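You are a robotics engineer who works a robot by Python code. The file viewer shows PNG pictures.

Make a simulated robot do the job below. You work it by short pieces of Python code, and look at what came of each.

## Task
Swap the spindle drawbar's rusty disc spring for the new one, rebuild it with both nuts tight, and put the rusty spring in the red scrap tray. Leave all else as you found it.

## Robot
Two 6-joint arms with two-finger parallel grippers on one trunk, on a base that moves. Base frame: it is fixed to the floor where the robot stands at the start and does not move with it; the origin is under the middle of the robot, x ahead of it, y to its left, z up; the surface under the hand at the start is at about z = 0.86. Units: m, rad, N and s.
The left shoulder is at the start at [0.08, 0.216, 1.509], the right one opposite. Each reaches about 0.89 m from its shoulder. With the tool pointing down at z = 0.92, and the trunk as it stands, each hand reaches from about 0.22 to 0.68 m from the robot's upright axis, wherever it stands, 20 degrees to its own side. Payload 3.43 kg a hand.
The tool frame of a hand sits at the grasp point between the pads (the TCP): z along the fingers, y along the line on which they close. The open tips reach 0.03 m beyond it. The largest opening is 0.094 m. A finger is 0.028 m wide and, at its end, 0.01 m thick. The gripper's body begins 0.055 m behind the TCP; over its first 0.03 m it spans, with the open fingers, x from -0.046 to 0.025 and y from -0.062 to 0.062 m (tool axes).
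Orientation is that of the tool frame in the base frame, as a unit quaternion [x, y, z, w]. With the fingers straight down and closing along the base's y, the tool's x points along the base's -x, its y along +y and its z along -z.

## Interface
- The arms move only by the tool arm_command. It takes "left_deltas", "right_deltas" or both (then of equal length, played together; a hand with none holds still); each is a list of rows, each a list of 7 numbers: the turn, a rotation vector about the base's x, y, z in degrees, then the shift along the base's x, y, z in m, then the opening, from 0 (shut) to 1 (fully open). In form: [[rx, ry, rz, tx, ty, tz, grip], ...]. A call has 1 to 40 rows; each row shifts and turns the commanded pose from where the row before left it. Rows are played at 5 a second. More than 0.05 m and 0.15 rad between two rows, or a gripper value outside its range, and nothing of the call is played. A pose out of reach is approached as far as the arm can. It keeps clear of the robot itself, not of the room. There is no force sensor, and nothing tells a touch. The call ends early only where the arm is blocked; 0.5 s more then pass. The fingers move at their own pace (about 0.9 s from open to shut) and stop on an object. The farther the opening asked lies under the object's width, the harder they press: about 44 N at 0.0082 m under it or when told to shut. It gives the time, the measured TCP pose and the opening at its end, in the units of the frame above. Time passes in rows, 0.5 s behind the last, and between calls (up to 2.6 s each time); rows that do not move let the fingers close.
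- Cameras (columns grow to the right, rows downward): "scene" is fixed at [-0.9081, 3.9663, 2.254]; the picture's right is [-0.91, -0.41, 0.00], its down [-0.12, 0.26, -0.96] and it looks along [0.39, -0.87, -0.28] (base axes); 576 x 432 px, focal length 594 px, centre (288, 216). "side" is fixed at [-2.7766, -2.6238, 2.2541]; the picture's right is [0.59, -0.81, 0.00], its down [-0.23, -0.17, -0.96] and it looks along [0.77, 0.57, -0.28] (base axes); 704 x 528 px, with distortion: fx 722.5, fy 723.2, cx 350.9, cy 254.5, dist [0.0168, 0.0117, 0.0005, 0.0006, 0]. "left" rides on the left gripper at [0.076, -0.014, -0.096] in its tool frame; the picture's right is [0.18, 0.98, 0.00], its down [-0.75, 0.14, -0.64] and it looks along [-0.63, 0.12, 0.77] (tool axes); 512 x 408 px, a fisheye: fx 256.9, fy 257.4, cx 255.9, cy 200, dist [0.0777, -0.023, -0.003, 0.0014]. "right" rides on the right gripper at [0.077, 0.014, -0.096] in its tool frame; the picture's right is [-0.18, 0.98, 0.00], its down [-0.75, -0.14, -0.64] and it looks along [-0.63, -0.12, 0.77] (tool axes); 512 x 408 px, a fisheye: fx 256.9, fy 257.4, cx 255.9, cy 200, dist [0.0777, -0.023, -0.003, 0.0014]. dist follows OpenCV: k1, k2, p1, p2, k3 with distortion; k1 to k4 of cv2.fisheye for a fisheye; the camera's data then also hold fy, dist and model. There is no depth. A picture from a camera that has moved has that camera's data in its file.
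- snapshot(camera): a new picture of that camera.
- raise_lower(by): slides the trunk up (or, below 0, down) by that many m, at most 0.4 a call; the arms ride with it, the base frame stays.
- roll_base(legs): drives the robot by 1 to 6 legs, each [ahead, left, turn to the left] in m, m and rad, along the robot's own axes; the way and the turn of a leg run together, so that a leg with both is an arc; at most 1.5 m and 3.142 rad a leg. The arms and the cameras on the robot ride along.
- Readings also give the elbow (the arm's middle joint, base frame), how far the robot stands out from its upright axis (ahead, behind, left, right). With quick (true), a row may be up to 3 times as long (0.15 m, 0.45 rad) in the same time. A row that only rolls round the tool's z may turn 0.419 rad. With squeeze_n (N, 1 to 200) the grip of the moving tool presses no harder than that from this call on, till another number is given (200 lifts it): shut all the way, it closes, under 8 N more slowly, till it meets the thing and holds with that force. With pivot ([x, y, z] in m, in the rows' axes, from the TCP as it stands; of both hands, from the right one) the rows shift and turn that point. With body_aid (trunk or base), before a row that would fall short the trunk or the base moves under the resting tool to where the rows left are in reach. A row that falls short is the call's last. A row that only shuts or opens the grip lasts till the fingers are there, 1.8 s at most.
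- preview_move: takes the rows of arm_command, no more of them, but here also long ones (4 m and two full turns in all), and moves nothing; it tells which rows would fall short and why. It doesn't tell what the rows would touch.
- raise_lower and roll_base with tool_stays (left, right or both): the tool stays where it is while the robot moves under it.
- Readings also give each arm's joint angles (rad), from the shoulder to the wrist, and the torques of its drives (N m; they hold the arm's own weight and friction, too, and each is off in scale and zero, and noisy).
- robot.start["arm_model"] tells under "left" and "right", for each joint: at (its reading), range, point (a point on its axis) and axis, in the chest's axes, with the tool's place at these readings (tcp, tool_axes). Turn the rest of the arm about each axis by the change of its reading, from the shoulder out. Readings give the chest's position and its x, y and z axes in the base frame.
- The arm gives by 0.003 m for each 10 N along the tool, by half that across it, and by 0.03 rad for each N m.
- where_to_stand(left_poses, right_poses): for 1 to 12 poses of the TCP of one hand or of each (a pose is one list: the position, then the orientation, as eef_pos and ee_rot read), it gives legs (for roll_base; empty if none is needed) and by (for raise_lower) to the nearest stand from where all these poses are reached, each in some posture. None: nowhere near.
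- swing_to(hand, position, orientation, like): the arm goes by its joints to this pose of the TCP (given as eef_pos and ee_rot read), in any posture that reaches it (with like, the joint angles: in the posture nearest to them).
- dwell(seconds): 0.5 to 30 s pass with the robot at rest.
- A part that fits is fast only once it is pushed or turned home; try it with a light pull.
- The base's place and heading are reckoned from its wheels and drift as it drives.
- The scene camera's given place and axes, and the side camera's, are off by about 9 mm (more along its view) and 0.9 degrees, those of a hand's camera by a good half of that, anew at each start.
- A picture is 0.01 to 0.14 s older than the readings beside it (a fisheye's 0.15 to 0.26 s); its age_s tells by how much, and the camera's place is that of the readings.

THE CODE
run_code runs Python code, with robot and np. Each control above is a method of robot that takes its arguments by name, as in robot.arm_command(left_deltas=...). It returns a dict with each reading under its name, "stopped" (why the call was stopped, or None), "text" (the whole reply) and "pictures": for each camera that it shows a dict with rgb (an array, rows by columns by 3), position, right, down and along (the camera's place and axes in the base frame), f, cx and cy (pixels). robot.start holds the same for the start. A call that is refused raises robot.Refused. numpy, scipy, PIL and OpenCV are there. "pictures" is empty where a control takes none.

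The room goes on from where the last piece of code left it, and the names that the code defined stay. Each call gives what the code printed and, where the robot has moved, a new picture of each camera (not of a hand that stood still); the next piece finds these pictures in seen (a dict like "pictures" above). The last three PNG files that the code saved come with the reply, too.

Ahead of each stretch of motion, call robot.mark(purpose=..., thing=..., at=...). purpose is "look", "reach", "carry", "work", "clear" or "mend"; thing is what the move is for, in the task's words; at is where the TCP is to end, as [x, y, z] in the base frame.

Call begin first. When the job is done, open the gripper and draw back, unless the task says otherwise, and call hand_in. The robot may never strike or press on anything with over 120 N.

Request:
begin()

```text
The code runs in /workdir/runs/start0.
clock: 0.0
left_eef_pos: [0.5325, 0.3511, 1.0779]
left_ee_rot: [0.0, 1.0, 0.001, 0.0]
left_width: 0.0942
left_joint angles: [0.291, 0.377, 0.0, 1.621, 0.0, -1.998, -0.291]
left_joint torques: [-0.55, 16.06, 0.55, 5.21, 0.0, -0.14, -0.09]
left_elbow: [0.2413, 0.2647, 1.1842]
right_eef_pos: [0.6318, -0.0951, 1.1504]
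right_ee_rot: [0.001, 1.0, 0.0, 0.002]
right_width: 0.0941
right_joint angles: [-0.215, 0.695, 0.0, 1.318, 0.0, -2.011, 0.215]
right_joint torques: [-0.4, 19.08, -1.51, 7.39, -0.01, 0.04, -0.19]
right_elbow: [0.3349, -0.1623, 1.2517]
trunk travel left (down, up): [-0.84, 0.0]
robot x, y, heading: [0.0008, 0.0021, 0.003]
stands out: [0.678, 0.332, 0.414, 0.304]
chest position: [0.0002, -0.0002, 1.5085]
chest axes: [[1.0, 0.0, -0.0003], [0.0, 1.0, -0.0001], [0.0003, 0.0001, 1.0]]
at 0 s; pictures: scene, right, left, side
```

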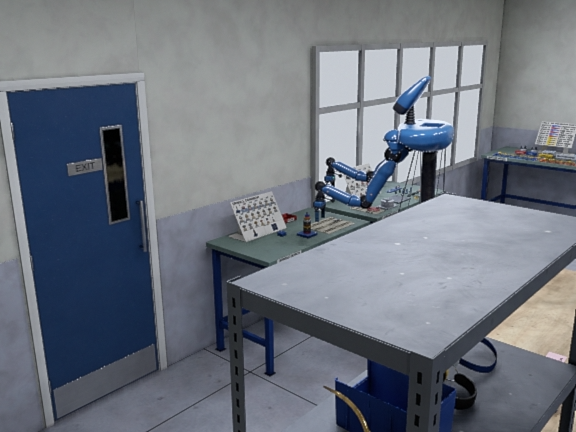

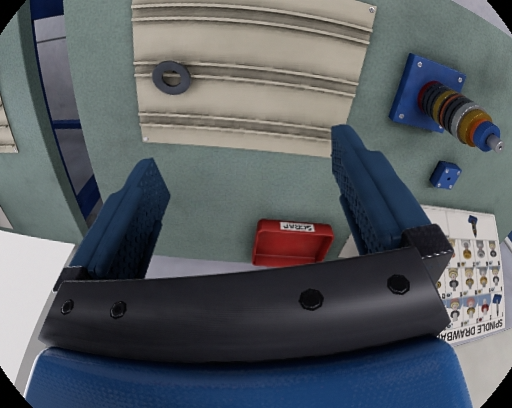

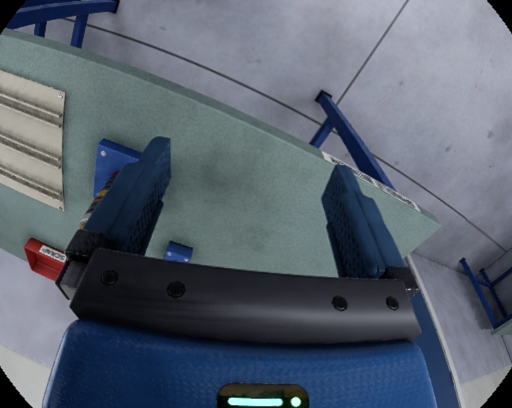

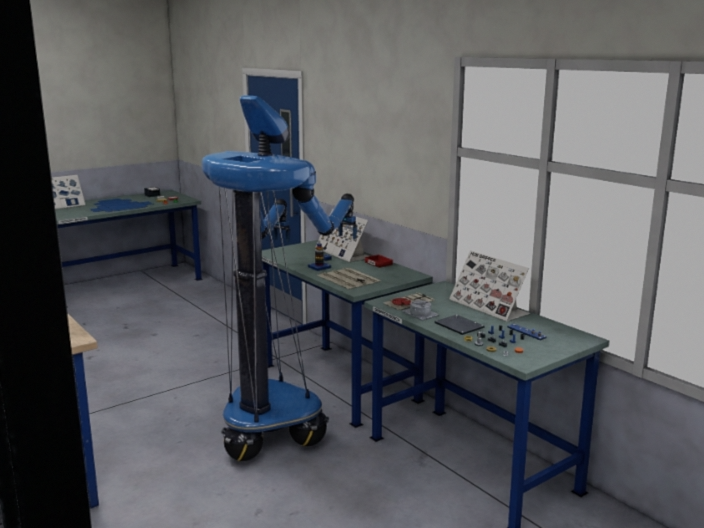

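```python
from PIL import Image
import cv2, os
print(os.getcwd(), os.listdir('.'))
P=robot.start['pictures']
print(robot.start.keys())
for k,v in P.items():
    print(k,{a:b for a,b in v.items() if a!='rgb'})
print(robot.start['arm_model'])
def crop(img,box,s,name,rot=0):
    im=Image.fromarray(img).crop(box)
    im=im.resize((int(im.width*s),int(im.height*s)),Image.LANCZOS)
    if rot: im=im.rotate(rot,expand=True)
    im.save(name)
crop(P['right']['rgb'],(372,30,512,210),6,'a.png')
crop(P['right']['rgb'],(392,190,512,350),7,'b.png',180)
crop(P['scene']['rgb'],(220,170,380,270),7,'c.png')
```

```text
/workdir/runs/start0 ['now.json', '.link', '.new', '.mark', '.shown', 'printed.txt', 'pics']
dict_keys(['stopped', 'text', 'clock', 'left_eef_pos', 'left_ee_rot', 'left_width', 'left_joint angles', 'left_joint torques', 'left_elbow', 'right_eef_pos', 'right_ee_rot', 'right_width', 'right_joint angles', 'right_joint torques', 'right_elbow', 'trunk travel left (down, up)', 'robot x, y, heading', 'stands out', 'chest position', 'chest axes', 'pictures', 'arm_model'])
scene {'position': array([-0.9081,  3.9663,  2.254 ]), 'right': array([-0.9122, -0.4097,  0.    ]), 'down': array([-0.1162,  0.2587, -0.9589]), 'along': array([ 0.3929, -0.8748, -0.2836]), 'f': 593.5, 'cx': 288.0, 'cy': 216.0, 'age_s': 0.042}
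right {'position': array([ 0.5558, -0.0828,  1.2461]), 'right': array([0.1833, 0.9831, 0.0014]), 'down': array([ 0.7534, -0.1415,  0.6422]), 'along': array([ 0.6315, -0.1167, -0.7665]), 'f': 256.9, 'cx': 255.9, 'cy': 200.0, 'fy': 257.4, 'dist': array([ 0.0777, -0.023 , -0.003 ,  0.0014]), 'model': 'fisheye', 'age_s': 0.21}
left {'position': array([0.4577, 0.3369, 1.1739]), 'right': array([-1.843e-01,  9.829e-01,  8.000e-04]), 'down': array([0.7541, 0.1408, 0.6413]), 'along': array([ 0.6303,  0.1189, -0.7672]), 'f': 256.9, 'cx': 255.9, 'cy': 200.0, 'fy': 257.4, 'dist': array([ 0.0777, -0.023 , -0.003 ,  0.0014]), 'model': 'fisheye', 'age_s': 0.177}
side {'position': array([-2.7766, -2.6238,  2.2541]), 'right': array([ 0.5929, -0.8052,  0.    ]), 'down': array([-0.2258, -0.1662, -0.9599]), 'along': array([ 0.7729,  0.5692, -0.2804]), 'f': 722.5, 'cx': 350.9, 'cy': 254.5, 'fy': 723.2, 'dist': array([0.0168, 0.0117, 0.0005, 0.0006, 0.    ]), 'model': 'radial', 'age_s': 0.04}
{'left': {'at': [0.29164, 0.37751, 0.0, 1.62089, 0.0, -1.9984, -0.29164], 'range': [[-1.8675, 1.8675], [-1.15192, 2.16421], [0.0, 0.0], [0.03491, 2.56563], [-2.86234, 2.86234], [-2.00713, 2.00713], [-3.00197, 3.00197]], 'point': [[0.0795, 0.2155, 0.1021], [0.0796, 0.2155, 0.0002], [0.118, 0.2271, -0.1008], [0.2406, 0.2639, -0.323], [0.3438, 0.2949, -0.3145], [0.532, 0.3514, -0.2248], [0.532, 0.3514, -0.2948]], 'axis': [[-0.0003, -0.0001, 1.0], [0.2876, -0.9578, 0.0], [0.0, 0.0, 0.0], [0.2876, -0.9578, 0.0], [-0.8714, -0.2617, -0.415], [0.2876, -0.9578, 0.0], [-0.0003, -0.0001, 1.0]], 'slides': [False, False, False, False, False, False, False], 'tcp': [0.5321, 0.3514, -0.4298], 'tool_axes': [[-1.0, 0.0, -0.0003], [0.0, 1.0, 0.0001], [0.0003, 0.0001, -1.0]]}, 'right': {'at': [-0.21415, 0.69377, 0.0, 1.31842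, 0.0, -2.00992, 0.21433], 'range': [[-1.8675, 1.8675], [-1.15192, 2.16421], [0.0, 0.0], [0.03491, 2.56563], [-2.86234, 2.86234], [-2.00713, 2.00713], [-3.00197, 3.00197]], 'point': [[0.0795, -0.2157, 0.1021], [0.0796, -0.2157, 0.0002], [0.1475, -0.2009, -0.0834], [0.3339, -0.1604, -0.2547], [0.4392, -0.1375, -0.2447], [0.6299, -0.0961, -0.1524], [0.6301, -0.096, -0.2224]], 'axis': [[0.0003, 0.0001, -1.0], [0.2124, -0.9772, 0.0], [0.0, 0.0, 0.0], [0.2124, -0.9772, 0.0], [0.8834, 0.1921, 0.4274], [0.2125, -0.9772, -0.0001], [0.0024, 0.0006, -1.0]], 'slides': [False, False, False, False, False, False, False], 'tcp': [0.6304, -0.096, -0.3574], 'tool_axes': [[-1.0, 0.0001, -0.0024], [0.0001, 1.0, 0.0006], [0.0024, 0.0006, -1.0]]}}
at 0 s; pictures: a.png, b.png, c.png
```

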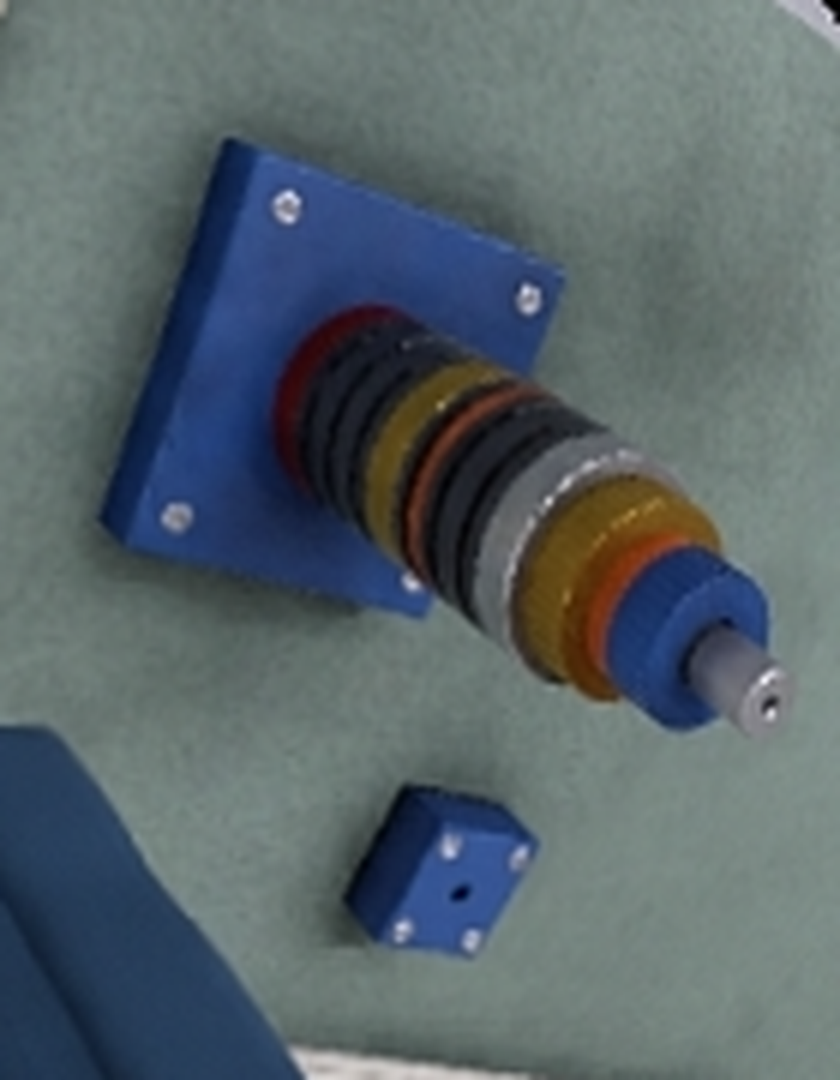

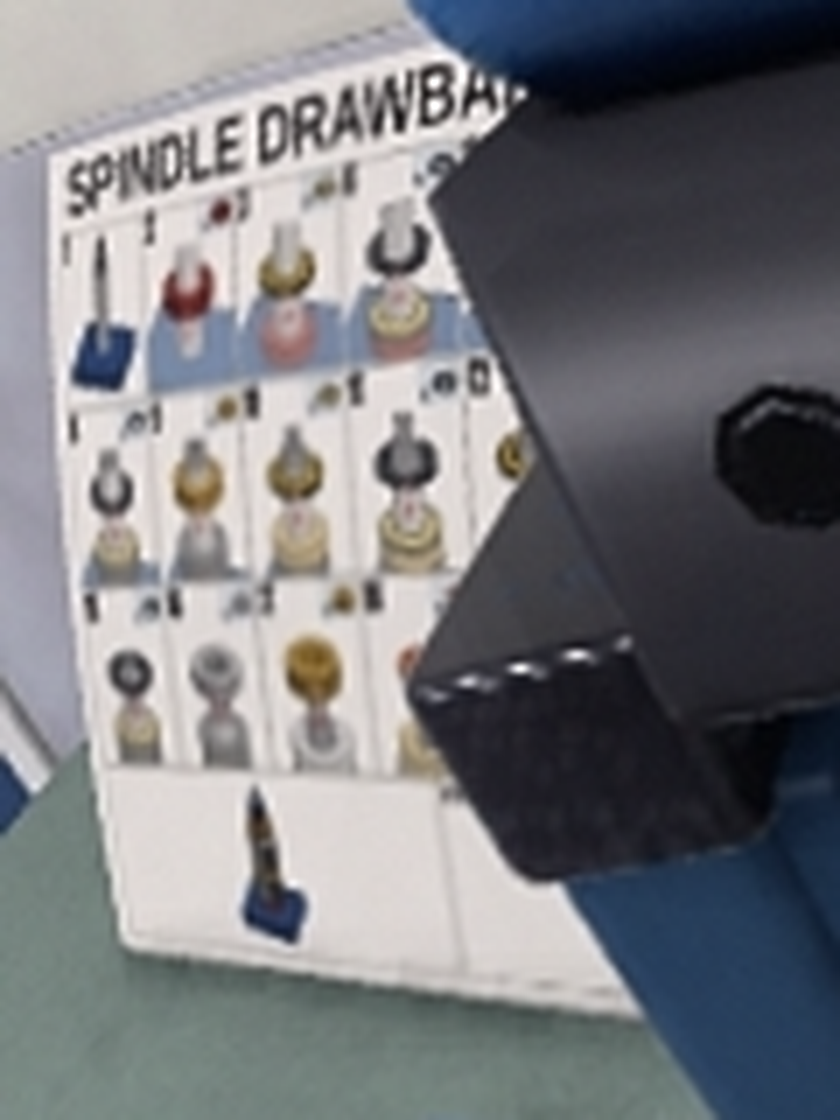

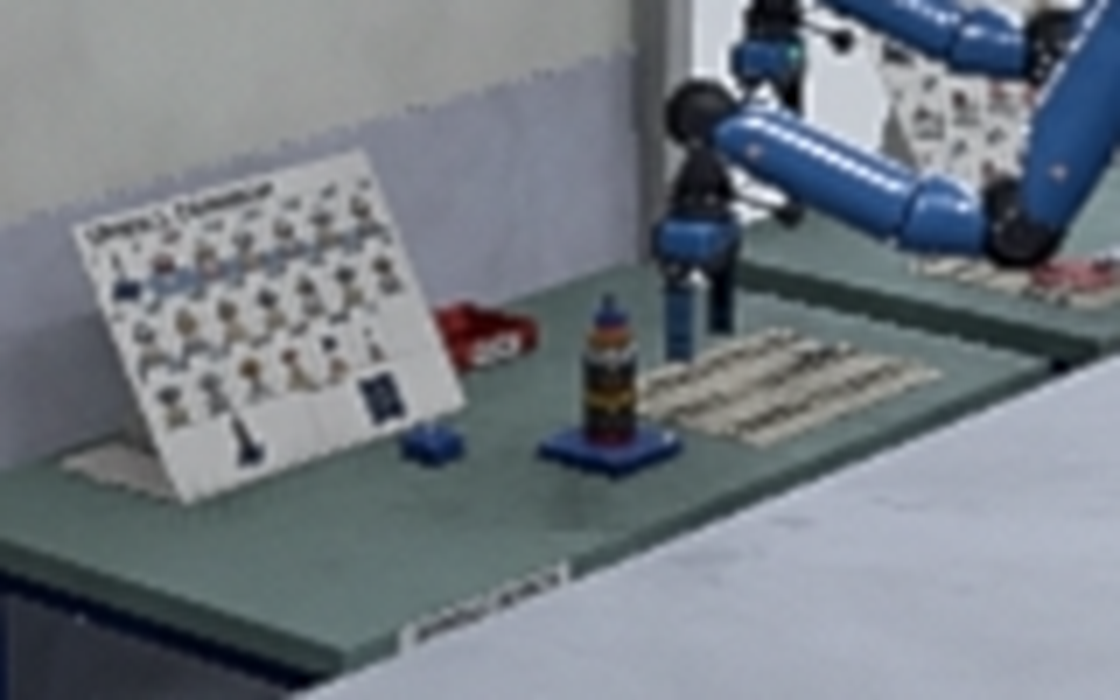

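```python
from scipy.spatial.transform import Rotation as Rot
from scipy.optimize import least_squares
np.set_printoptions(precision=4,suppress=True,linewidth=150)
def camR(c): return np.array([c['right'],c['down'],c['along']])
def proj(c,X):
    X=np.atleast_2d(np.array(X,float)); p=(X-c['position'])@camR(c).T
    fy=c.get('fy',c['f'])
    if c.get('model')=='fisheye':
        r=np.hypot(p[:,0],p[:,1]); th=np.arctan2(r,p[:,2]); k=c['dist']
        td=th*(1+k[0]*th**2+k[1]*th**4+k[2]*th**6+k[3]*th**8)
        s=td/np.maximum(r,1e-12)
        return np.c_[c['f']*p[:,0]*s+c['cx'],fy*p[:,1]*s+c['cy']]
    x=p[:,0]/p[:,2];y=p[:,1]/p[:,2]
    if 'dist' in c:
        k1,k2,p1,p2,k3=c['dist'];r2=x*x+y*y;g=1+k1*r2+k2*r2**2+k3*r2**3
        x,y=x*g+2*p1*x*y+p2*(r2+2*x*x),y*g+p1*(r2+2*y*y)+2*p2*x*y
    return np.c_[c['f']*x+c['cx'],fy*y+c['cy']]
def ray(c,uv):
    u,v=uv; fy=c.get('fy',c['f']); x=(u-c['cx'])/c['f']; y=(v-c['cy'])/fy
    if c.get('model')=='fisheye':
        td=np.hypot(x,y);k=c['dist'];th=td
        for _ in range(20):
            f=th*(1+k[0]*th**2+k[1]*th**4+k[2]*th**6+k[3]*th**8)-td
            d=1+3*k[0]*th**2+5*k[1]*th**4+7*k[2]*th**6+9*k[3]*th**8
            th-=f/d
        d=np.array([np.sin(th)*x/max(td,1e-12),np.sin(th)*y/max(td,1e-12),np.cos(th)])
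    else:
        if 'dist' in c:
            x,y=cv2.undistortPoints(np.array([[[x,y]]],float),np.eye(3),np.array(c['dist']))[0,0]
        d=np.array([x,y,1.]);d/=np.linalg.norm(d)
    return camR(c).T@d
def onz(c,uv,z):
    d=ray(c,uv);p=np.array(c['position']);return p+d*(z-p[2])/d[2]
def tri(obs):
    A=np.zeros((3,3));b=np.zeros(3)
    for c,uv in obs:
        d=ray(c,uv);M=np.eye(3)-np.outer(d,d);A+=M;b+=M@np.array(c['position'])
    X=np.linalg.solve(A,b)
    return X,[np.round(proj(c,X)[0]-uv,1) for c,uv in obs]
def rect(c,target,fov,name=None,size=900,up=(0,0,1),img=None):
    # virtual pinhole view toward target
    pos=np.array(c['position']);a=np.array(target,float)-pos;a/=np.linalg.norm(a)
    r=np.cross(a,up);r/=np.linalg.norm(r);d=np.cross(a,r)
    f=size/2/np.tan(np.radians(fov)/2)
    U,V=np.meshgrid(np.arange(size),np.arange(size))
    D=a+((U.ravel()-size/2)/f)[:,None]*r+((V.ravel()-size/2)/f)[:,None]*d
    uv=proj(c,pos+D).astype(np.float32).reshape(size,size,2)
    out=cv2.remap(c['rgb'] if img is None else img,uv[...,0],uv[...,1],cv2.INTER_CUBIC)
    out=np.clip(out,0,255).astype(np.uint8)
    if name: Image.fromarray(out).save(name)
    return dict(rgb=out,position=pos,right=r,down=d,along=a,f=f,cx=size/2,cy=size/2)
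def avg(cam,n=8):
    L=[robot.snapshot(camera=cam)['pictures'][cam] for _ in range(n)]
    c=dict(L[-1]);c['rgb']=np.mean([l['rgb'].astype(float) for l in L],0).round().astype(np.uint8);return c
R0=P['right'];L0=P['left']
def cp(x,y,box,s): return (box[0]+(x+.5)/s-.5,box[1]+(y+.5)/s-.5)
b=(372,30,512,210)
for n,p in dict(s1=(287,205),s2=(528,298),s3=(177,516),s4=(410,581)).items(): print(n,onz(R0,cp(*p,b,6),0.875))
print('block',onz(R0,cp(460,890,b,6),0.885))
print('spring',onz(R0,(171,77),0.865))
for p in [(144,140),(372,9),(333,155),(133,3)]: print('mat',onz(R0,p,0.86))
for p in [(256,221),(333,227),(252,264),(322,262)]: print('tray',onz(R0,p,0.89))
print(tri([(R0,cp(287,205,b,6)),(L0,(103,153))]))
print(tri([(R0,(372,9)),(L0,(61,96))]))
import time
t=time.time();r=robot.snapshot(camera='right');print(r['text'],time.time()-t)
Ra=avg('right');La=avg('left')
crop(Ra['rgb'],(0,0,512,408),2.5,'a.png',180)
crop(La['rgb'],(0,0,512,408),2.5,'b.png',180)
Sd=avg('side');crop(Sd['rgb'],(290,200,450,320),7,'c.png')
```

```text
s1 [0.6445 0.1516 0.875 ]
s2 [0.6701 0.2356 0.875 ]
s3 [0.7294 0.1255 0.875 ]
s4 [0.7559 0.2086 0.875 ]
block [0.8678 0.2517 0.885 ]
spring [ 0.6143 -0.2206  0.865 ]
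mat [ 0.7051 -0.3073  0.86  ]
mat [0.5636 0.0806 0.86  ]
mat [0.7976 0.0106 0.86  ]
mat [ 0.4924 -0.244   0.86  ]
tray [ 0.9015 -0.1466  0.89  ]
tray [0.9488 0.0046 0.89  ]
tray [ 1.0385 -0.1816  0.89  ]
tray [ 1.0655 -0.0185  0.89  ]
(array([0.6485, 0.1519, 0.879 ]), [array([1.4, 3.1]), array([-0.8, -3.5])])
(array([0.5705, 0.082 , 0.8628]), [array([2. , 4.8]), array([-1.4, -4.9])])
taken 1.1083433628082275
at 0 s; pictures: a.png, b.png, c.png
```

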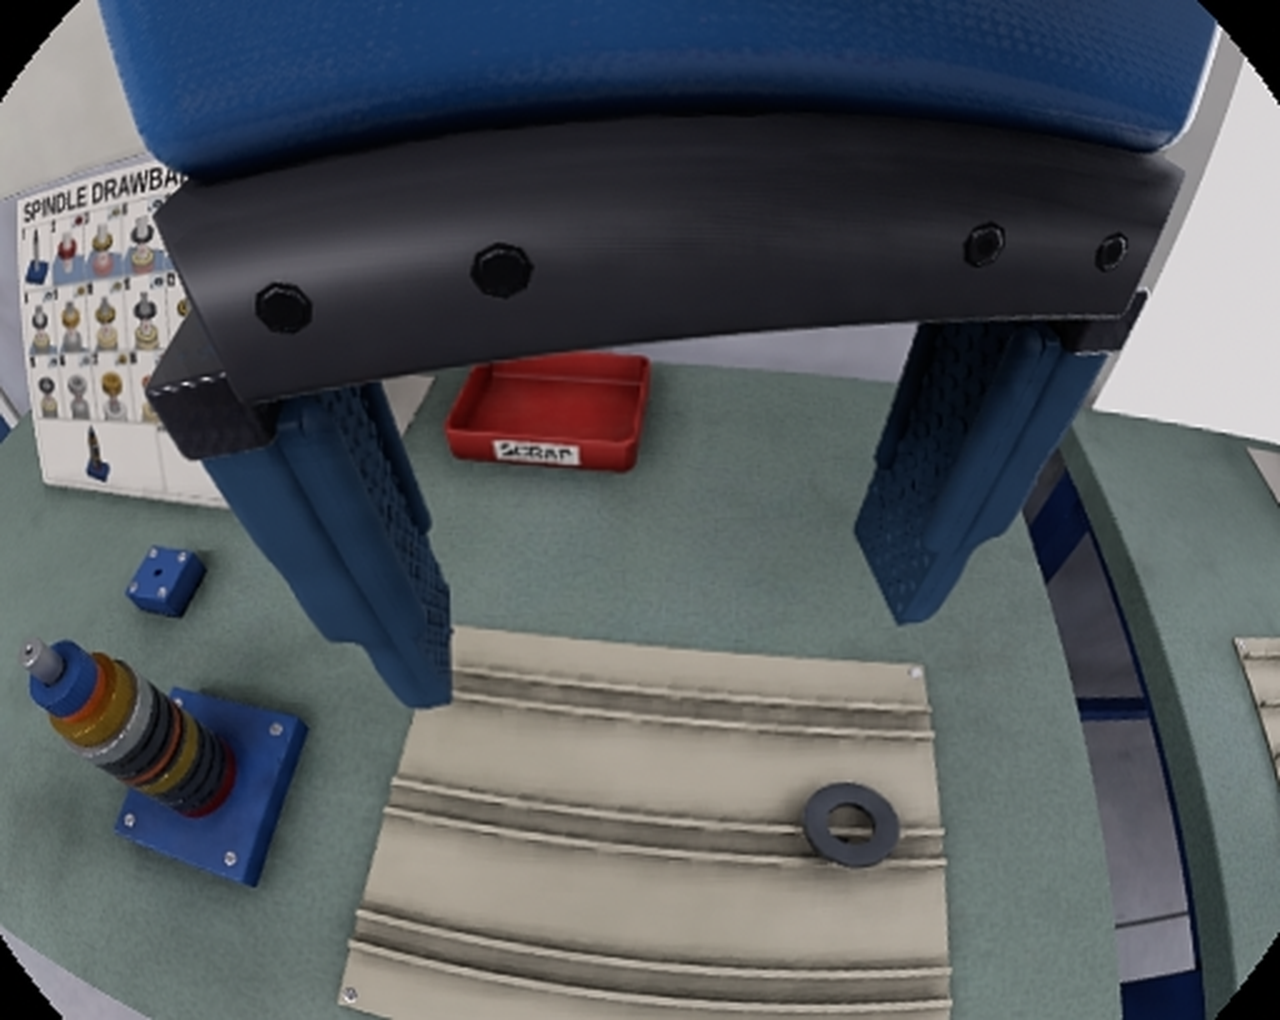

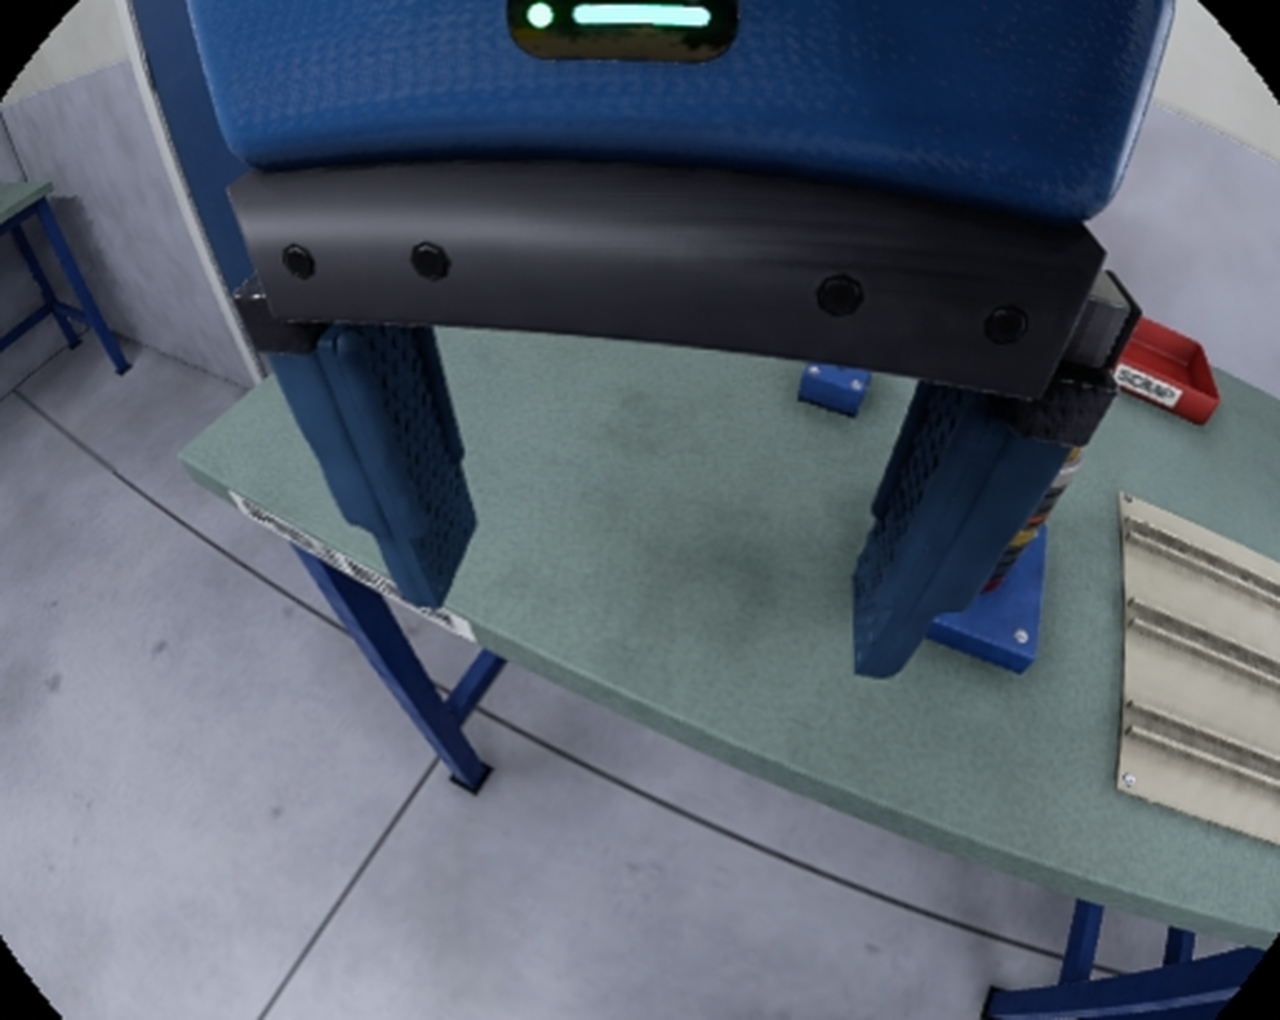

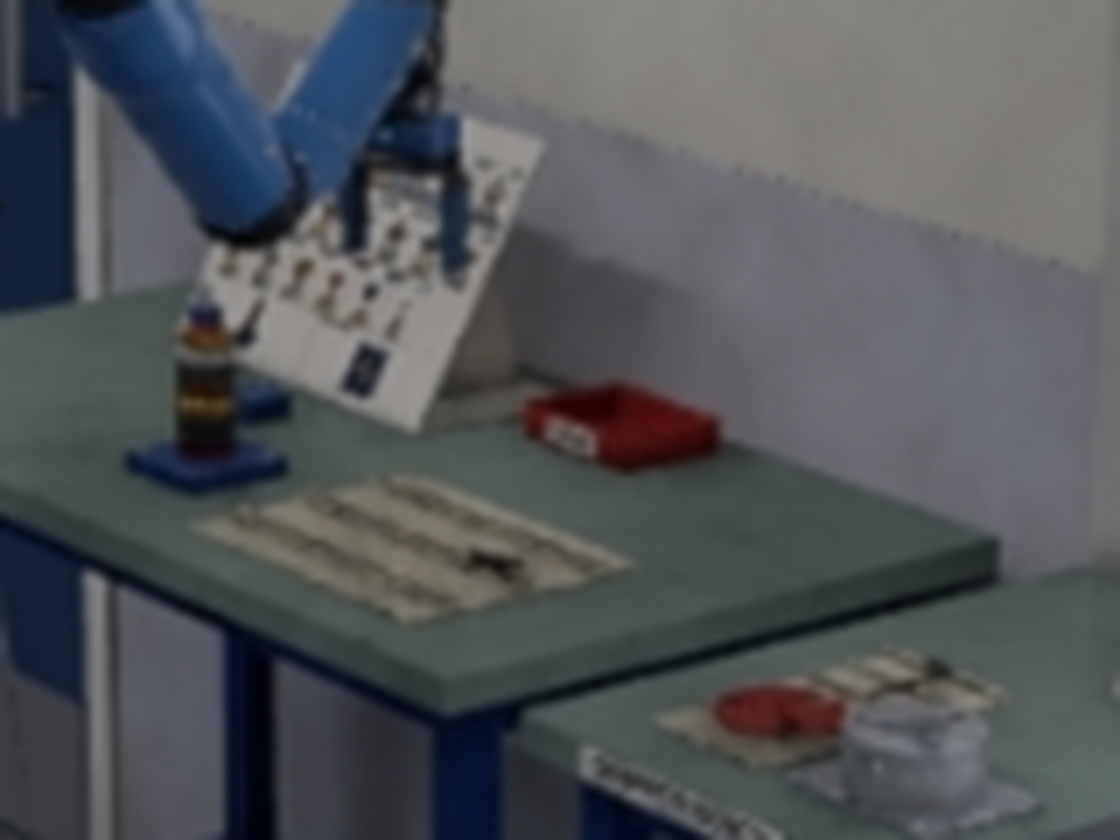

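```python
def un(x,y): return (511-((x+.5)/2.5-.5),407-((y+.5)/2.5-.5))
for p in [(180,455),(480,628),(800,778),(1100,880),(1270,930)]: print('edge',onz(La,un(*p),0.86))
for p in [(1095,700),(1120,1000),(1030,420)]: print('right edge',onz(Ra,un(*p),0.86))
print('leg L',onz(La,un(470,780),0.0),'leg R',onz(La,un(1000,1005),0.0))
for p in [(45,485),(220,506)]: print('card bottom',onz(Ra,un(*p),0.862))
for z in [1.0,1.02,1.04,1.06]: print(z,onz(Ra,cp(768,705,b,6),z))
Sc=avg('scene')
bs=(220,170,380,270);bd=(290,200,450,320)
print('card TL',tri([(Ra,un(17,200)),(Sc,cp(73,222,bs,7))]))
print('card BL',tri([(Ra,un(45,485)),(Sc,cp(187,503,bs,7))]))
print('card TR',tri([(Sd,cp(543,143,bd,7)),(Sc,cp(362,150,bs,7))]))
print('card BR',tri([(Sd,cp(418,433,bd,7)),(Sc,cp(467,403,bs,7))]))
print('tip',tri([(Ra,cp(768,705,b,6)),(Sc,cp(609,293,bs,7))]))
crop(Sd['rgb'],(180,60,460,480),3,'c.png')
rect(Ra,(0.70,0.18,0.95),45,'a.png')
rect(Ra,(0.614,-0.22,0.87),20,'b.png')
```

```text
edge [0.7128 0.7681 0.86  ]
edge [0.6191 0.4593 0.86  ]
edge [0.5649 0.2754 0.86  ]
edge [0.5208 0.1069 0.86  ]
edge [ 0.4822 -0.0235  0.86  ]
right edge [ 0.6433 -0.4366  0.86  ]
right edge [ 0.4484 -0.3576  0.86  ]
right edge [ 0.9286 -0.5589  0.86  ]
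leg L [0.7407 0.7106 0.    ] leg R [ 0.4625 -0.296   0.    ]
card bottom [1.0388 0.4889 0.862 ]
card bottom [0.9557 0.2256 0.862 ]
1.0 [0.7269 0.2295 1.    ]
1.02 [0.713  0.2041 1.02  ]
1.04 [0.6991 0.1787 1.04  ]
1.06 [0.6852 0.1534 1.06  ]
card TL (array([1.1429, 0.405 , 1.1449]), [array([0.4, 3.7]), array([0.3, 1.2])])
card BL (array([1.0003, 0.4456, 0.8878]), [array([-0.4, -1.4]), array([-0.3, -0.5])])
card TR (array([1.0002, 0.0225, 1.1498]), [array([ 0.3, -1. ]), array([0.3, 0.9])])
card BR (array([0.8571, 0.0623, 0.8929]), [array([ 0.3, -0.8]), array([0.3, 0.8])])
tip (array([0.6705, 0.1349, 1.0689]), [array([-2.2, -7. ]), array([-0.7, -0.7])])
at 0 s; pictures: c.png, a.png, b.png
```

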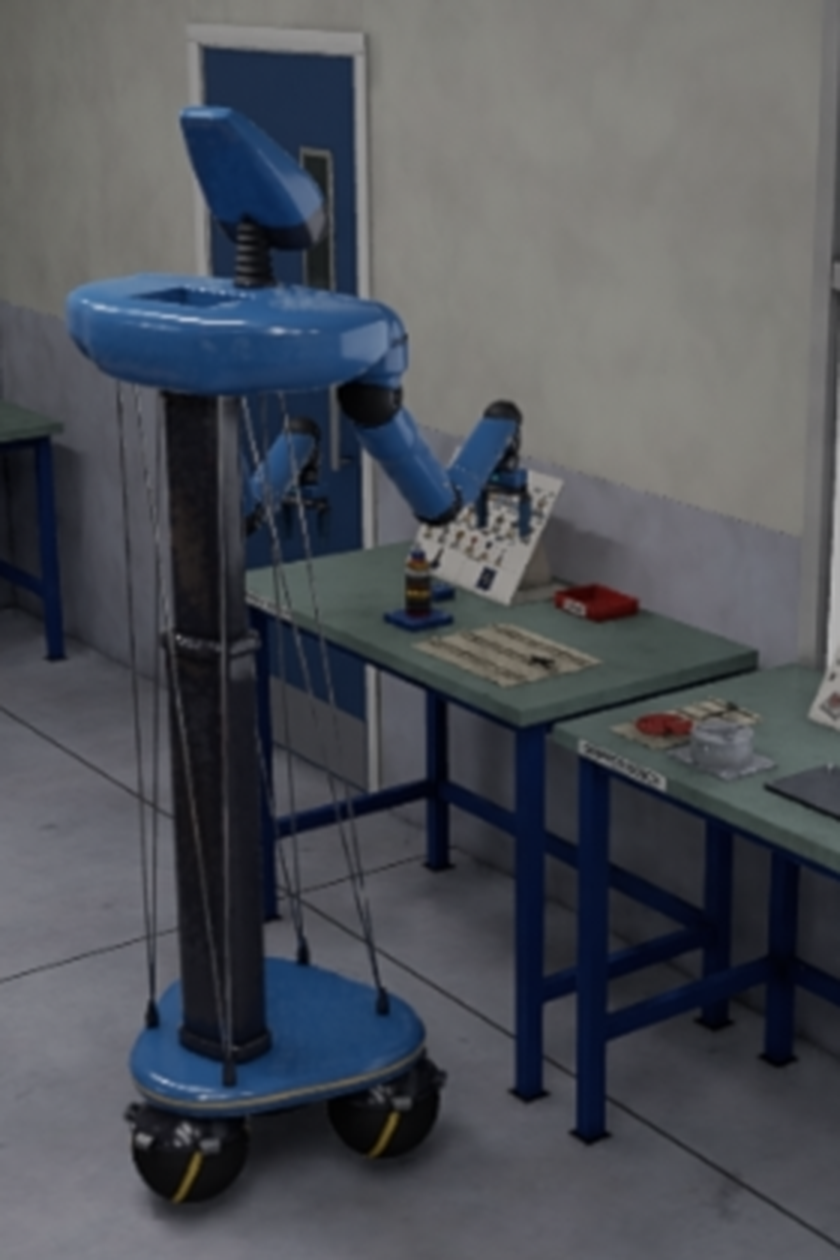

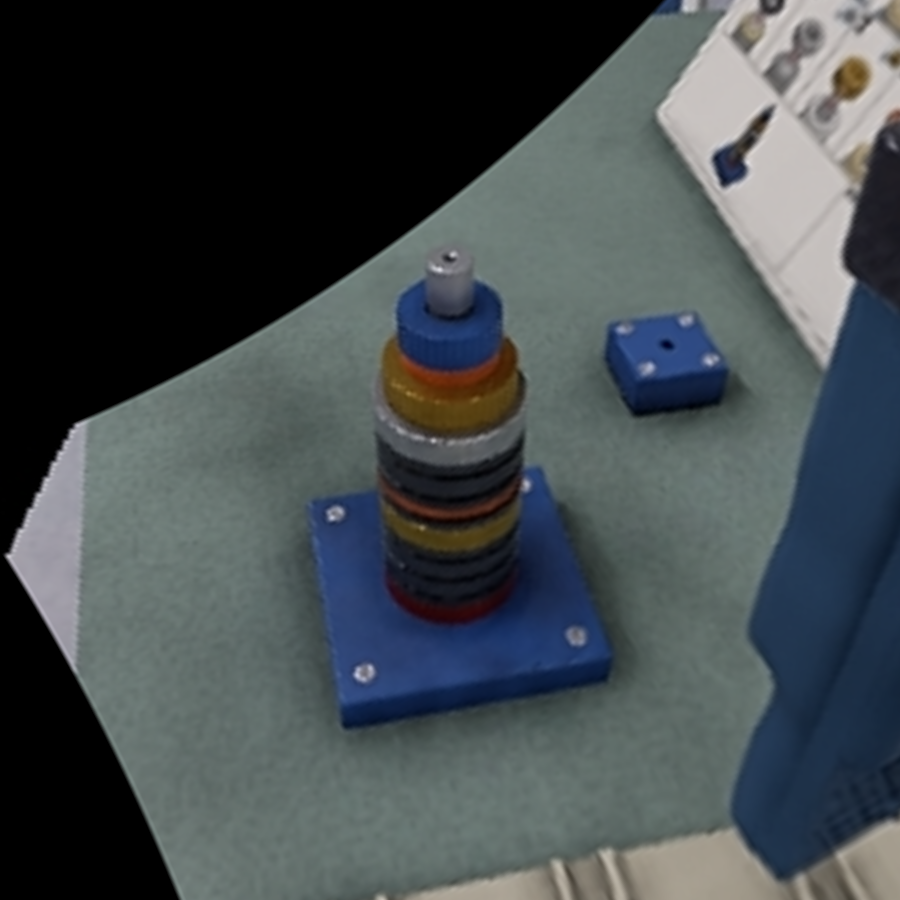

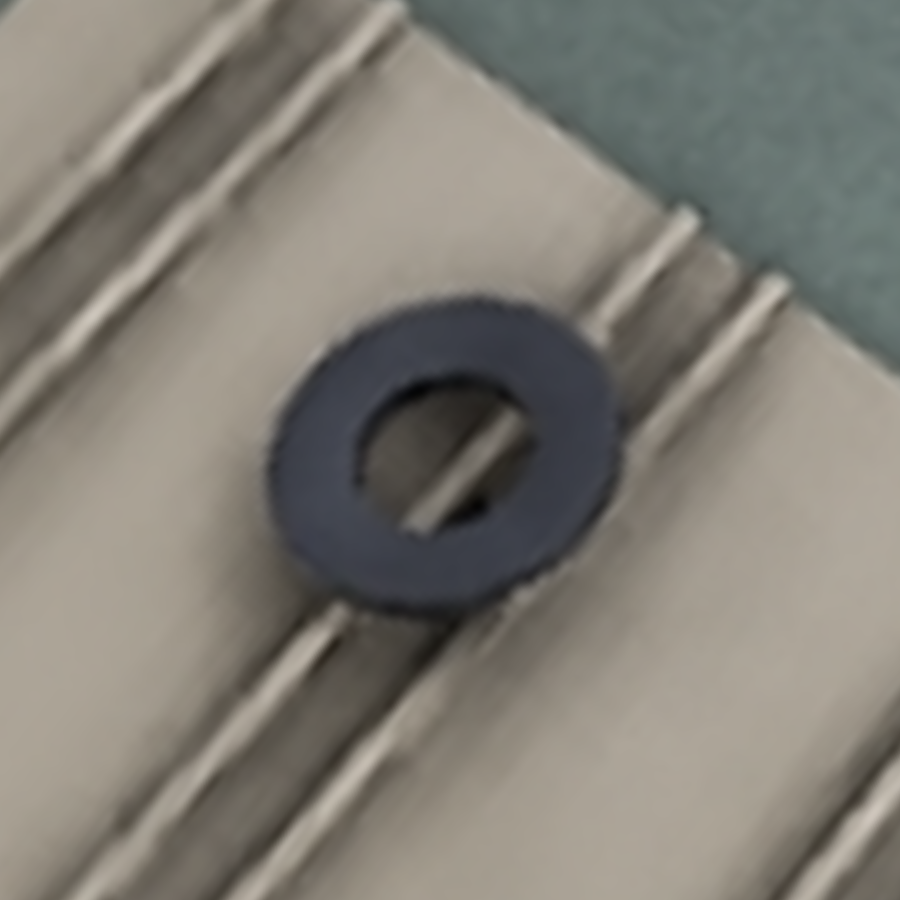

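```python
th=-0.283-0.003
U=np.array([np.cos(-0.283),np.sin(-0.283),0]);V=np.array([-U[1],U[0],0]);Z=np.array([0,0,1.])
tgt=0.17*U+0.216*V
M=np.array([[np.sin(th)/th,-(1-np.cos(th))/th],[(1-np.cos(th))/th,np.sin(th)/th]])
al=np.linalg.solve(M,tgt[:2]);print(tgt,al)
robot.mark(purpose='reach',thing='spindle drawbar',at=list(tgt+0.632*U-0.095*V+1.15*Z))
r=robot.roll_base(legs=[[float(al[0]),float(al[1]),th]])
print(r['text']);last=r
```

```text
[0.2236 0.1599 0.    ] [0.1992 0.1908]
clock: 3.2
left_eef_pos: [0.8345, 0.3417, 1.0773]
left_ee_rot: [0.145, 0.989, 0.0, 0.0]
left_width: 0.0942
left_joint angles: [0.291, 0.377, 0.0, 1.62, 0.0, -1.998, -0.291]
left_joint torques: [-0.65, 16.38, 0.3, 5.38, -0.05, -0.11, -0.04]
left_elbow: [0.5277, 0.3401, 1.1833]
right_eef_pos: [0.8005, -0.1165, 1.1507]
right_ee_rot: [0.145, 0.989, 0.0, 0.001]
right_width: 0.0941
right_joint angles: [-0.215, 0.695, 0.0, 1.318, 0.0, -2.011, 0.215]
right_joint torques: [-0.43, 19.46, -1.43, 7.09, -0.05, 0.01, -0.21]
right_elbow: [0.4974, -0.0922, 1.2549]
trunk travel left (down, up): [-0.84, 0.0]
robot x, y, heading: [0.2207, 0.1528, -0.289]
stands out: [0.679, 0.355, 0.414, 0.367]
chest position: [0.2235, 0.1566, 1.5076]
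chest axes: [[0.9579, -0.2871, -0.0008], [0.2871, 0.9579, -0.0007], [0.001, 0.0004, 1.0]]
at 3 s; pictures: scene, right, left, side
```

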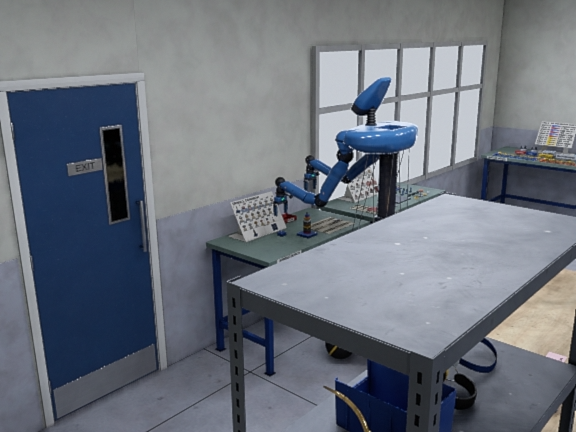

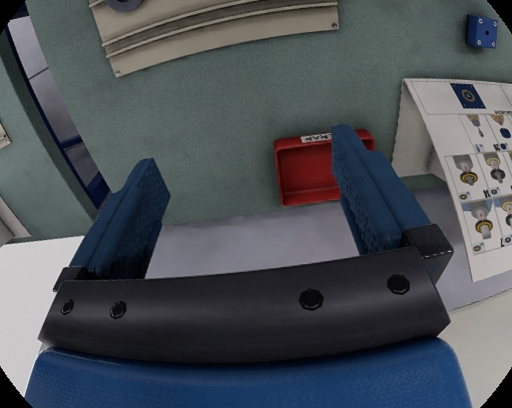

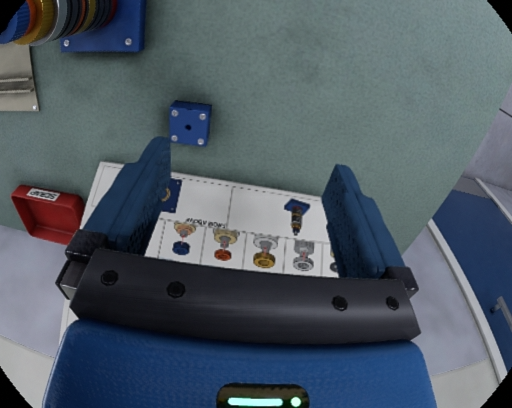

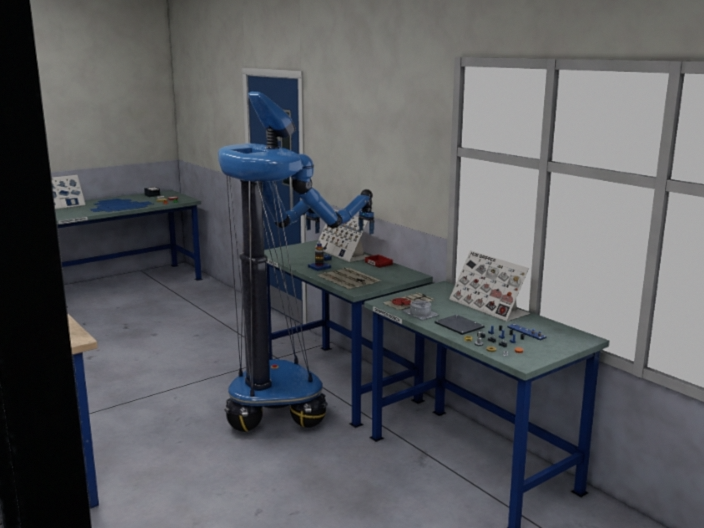

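```python
R1=avg('right',6);L1=avg('left',6)
def uvz(X): X=np.array(X);return np.array([X@U,X@V,X[2]])
def W(u,v,z): return u*U+v*V+z*Z
for p in [(99,161),(325,197)]: print(uvz(onz(L1,p,0.862)))
print(uvz(onz(R1,(404,79),0.862)))
print('block',uvz(onz(L1,(188,127),0.885)),uvz(onz(R1,(485,31),0.885)))
rect(L1,W(0.88,0.5,0.91),70,'a.png',size=1200,up=U)
rect(R1,W(0.92,0.4,0.98),60,'b.png',size=1100)
rect(L1,W(0.63,0.37,0.96),50,'c.png')
```

```text
[0.854  0.3395 0.862 ]
[0.8632 0.7007 0.862 ]
[0.8443 0.3386 0.862 ]
block [0.7699 0.4877 0.885 ] [0.758  0.4785 0.885 ]
at 3 s; pictures: a.png, b.png, c.png
```

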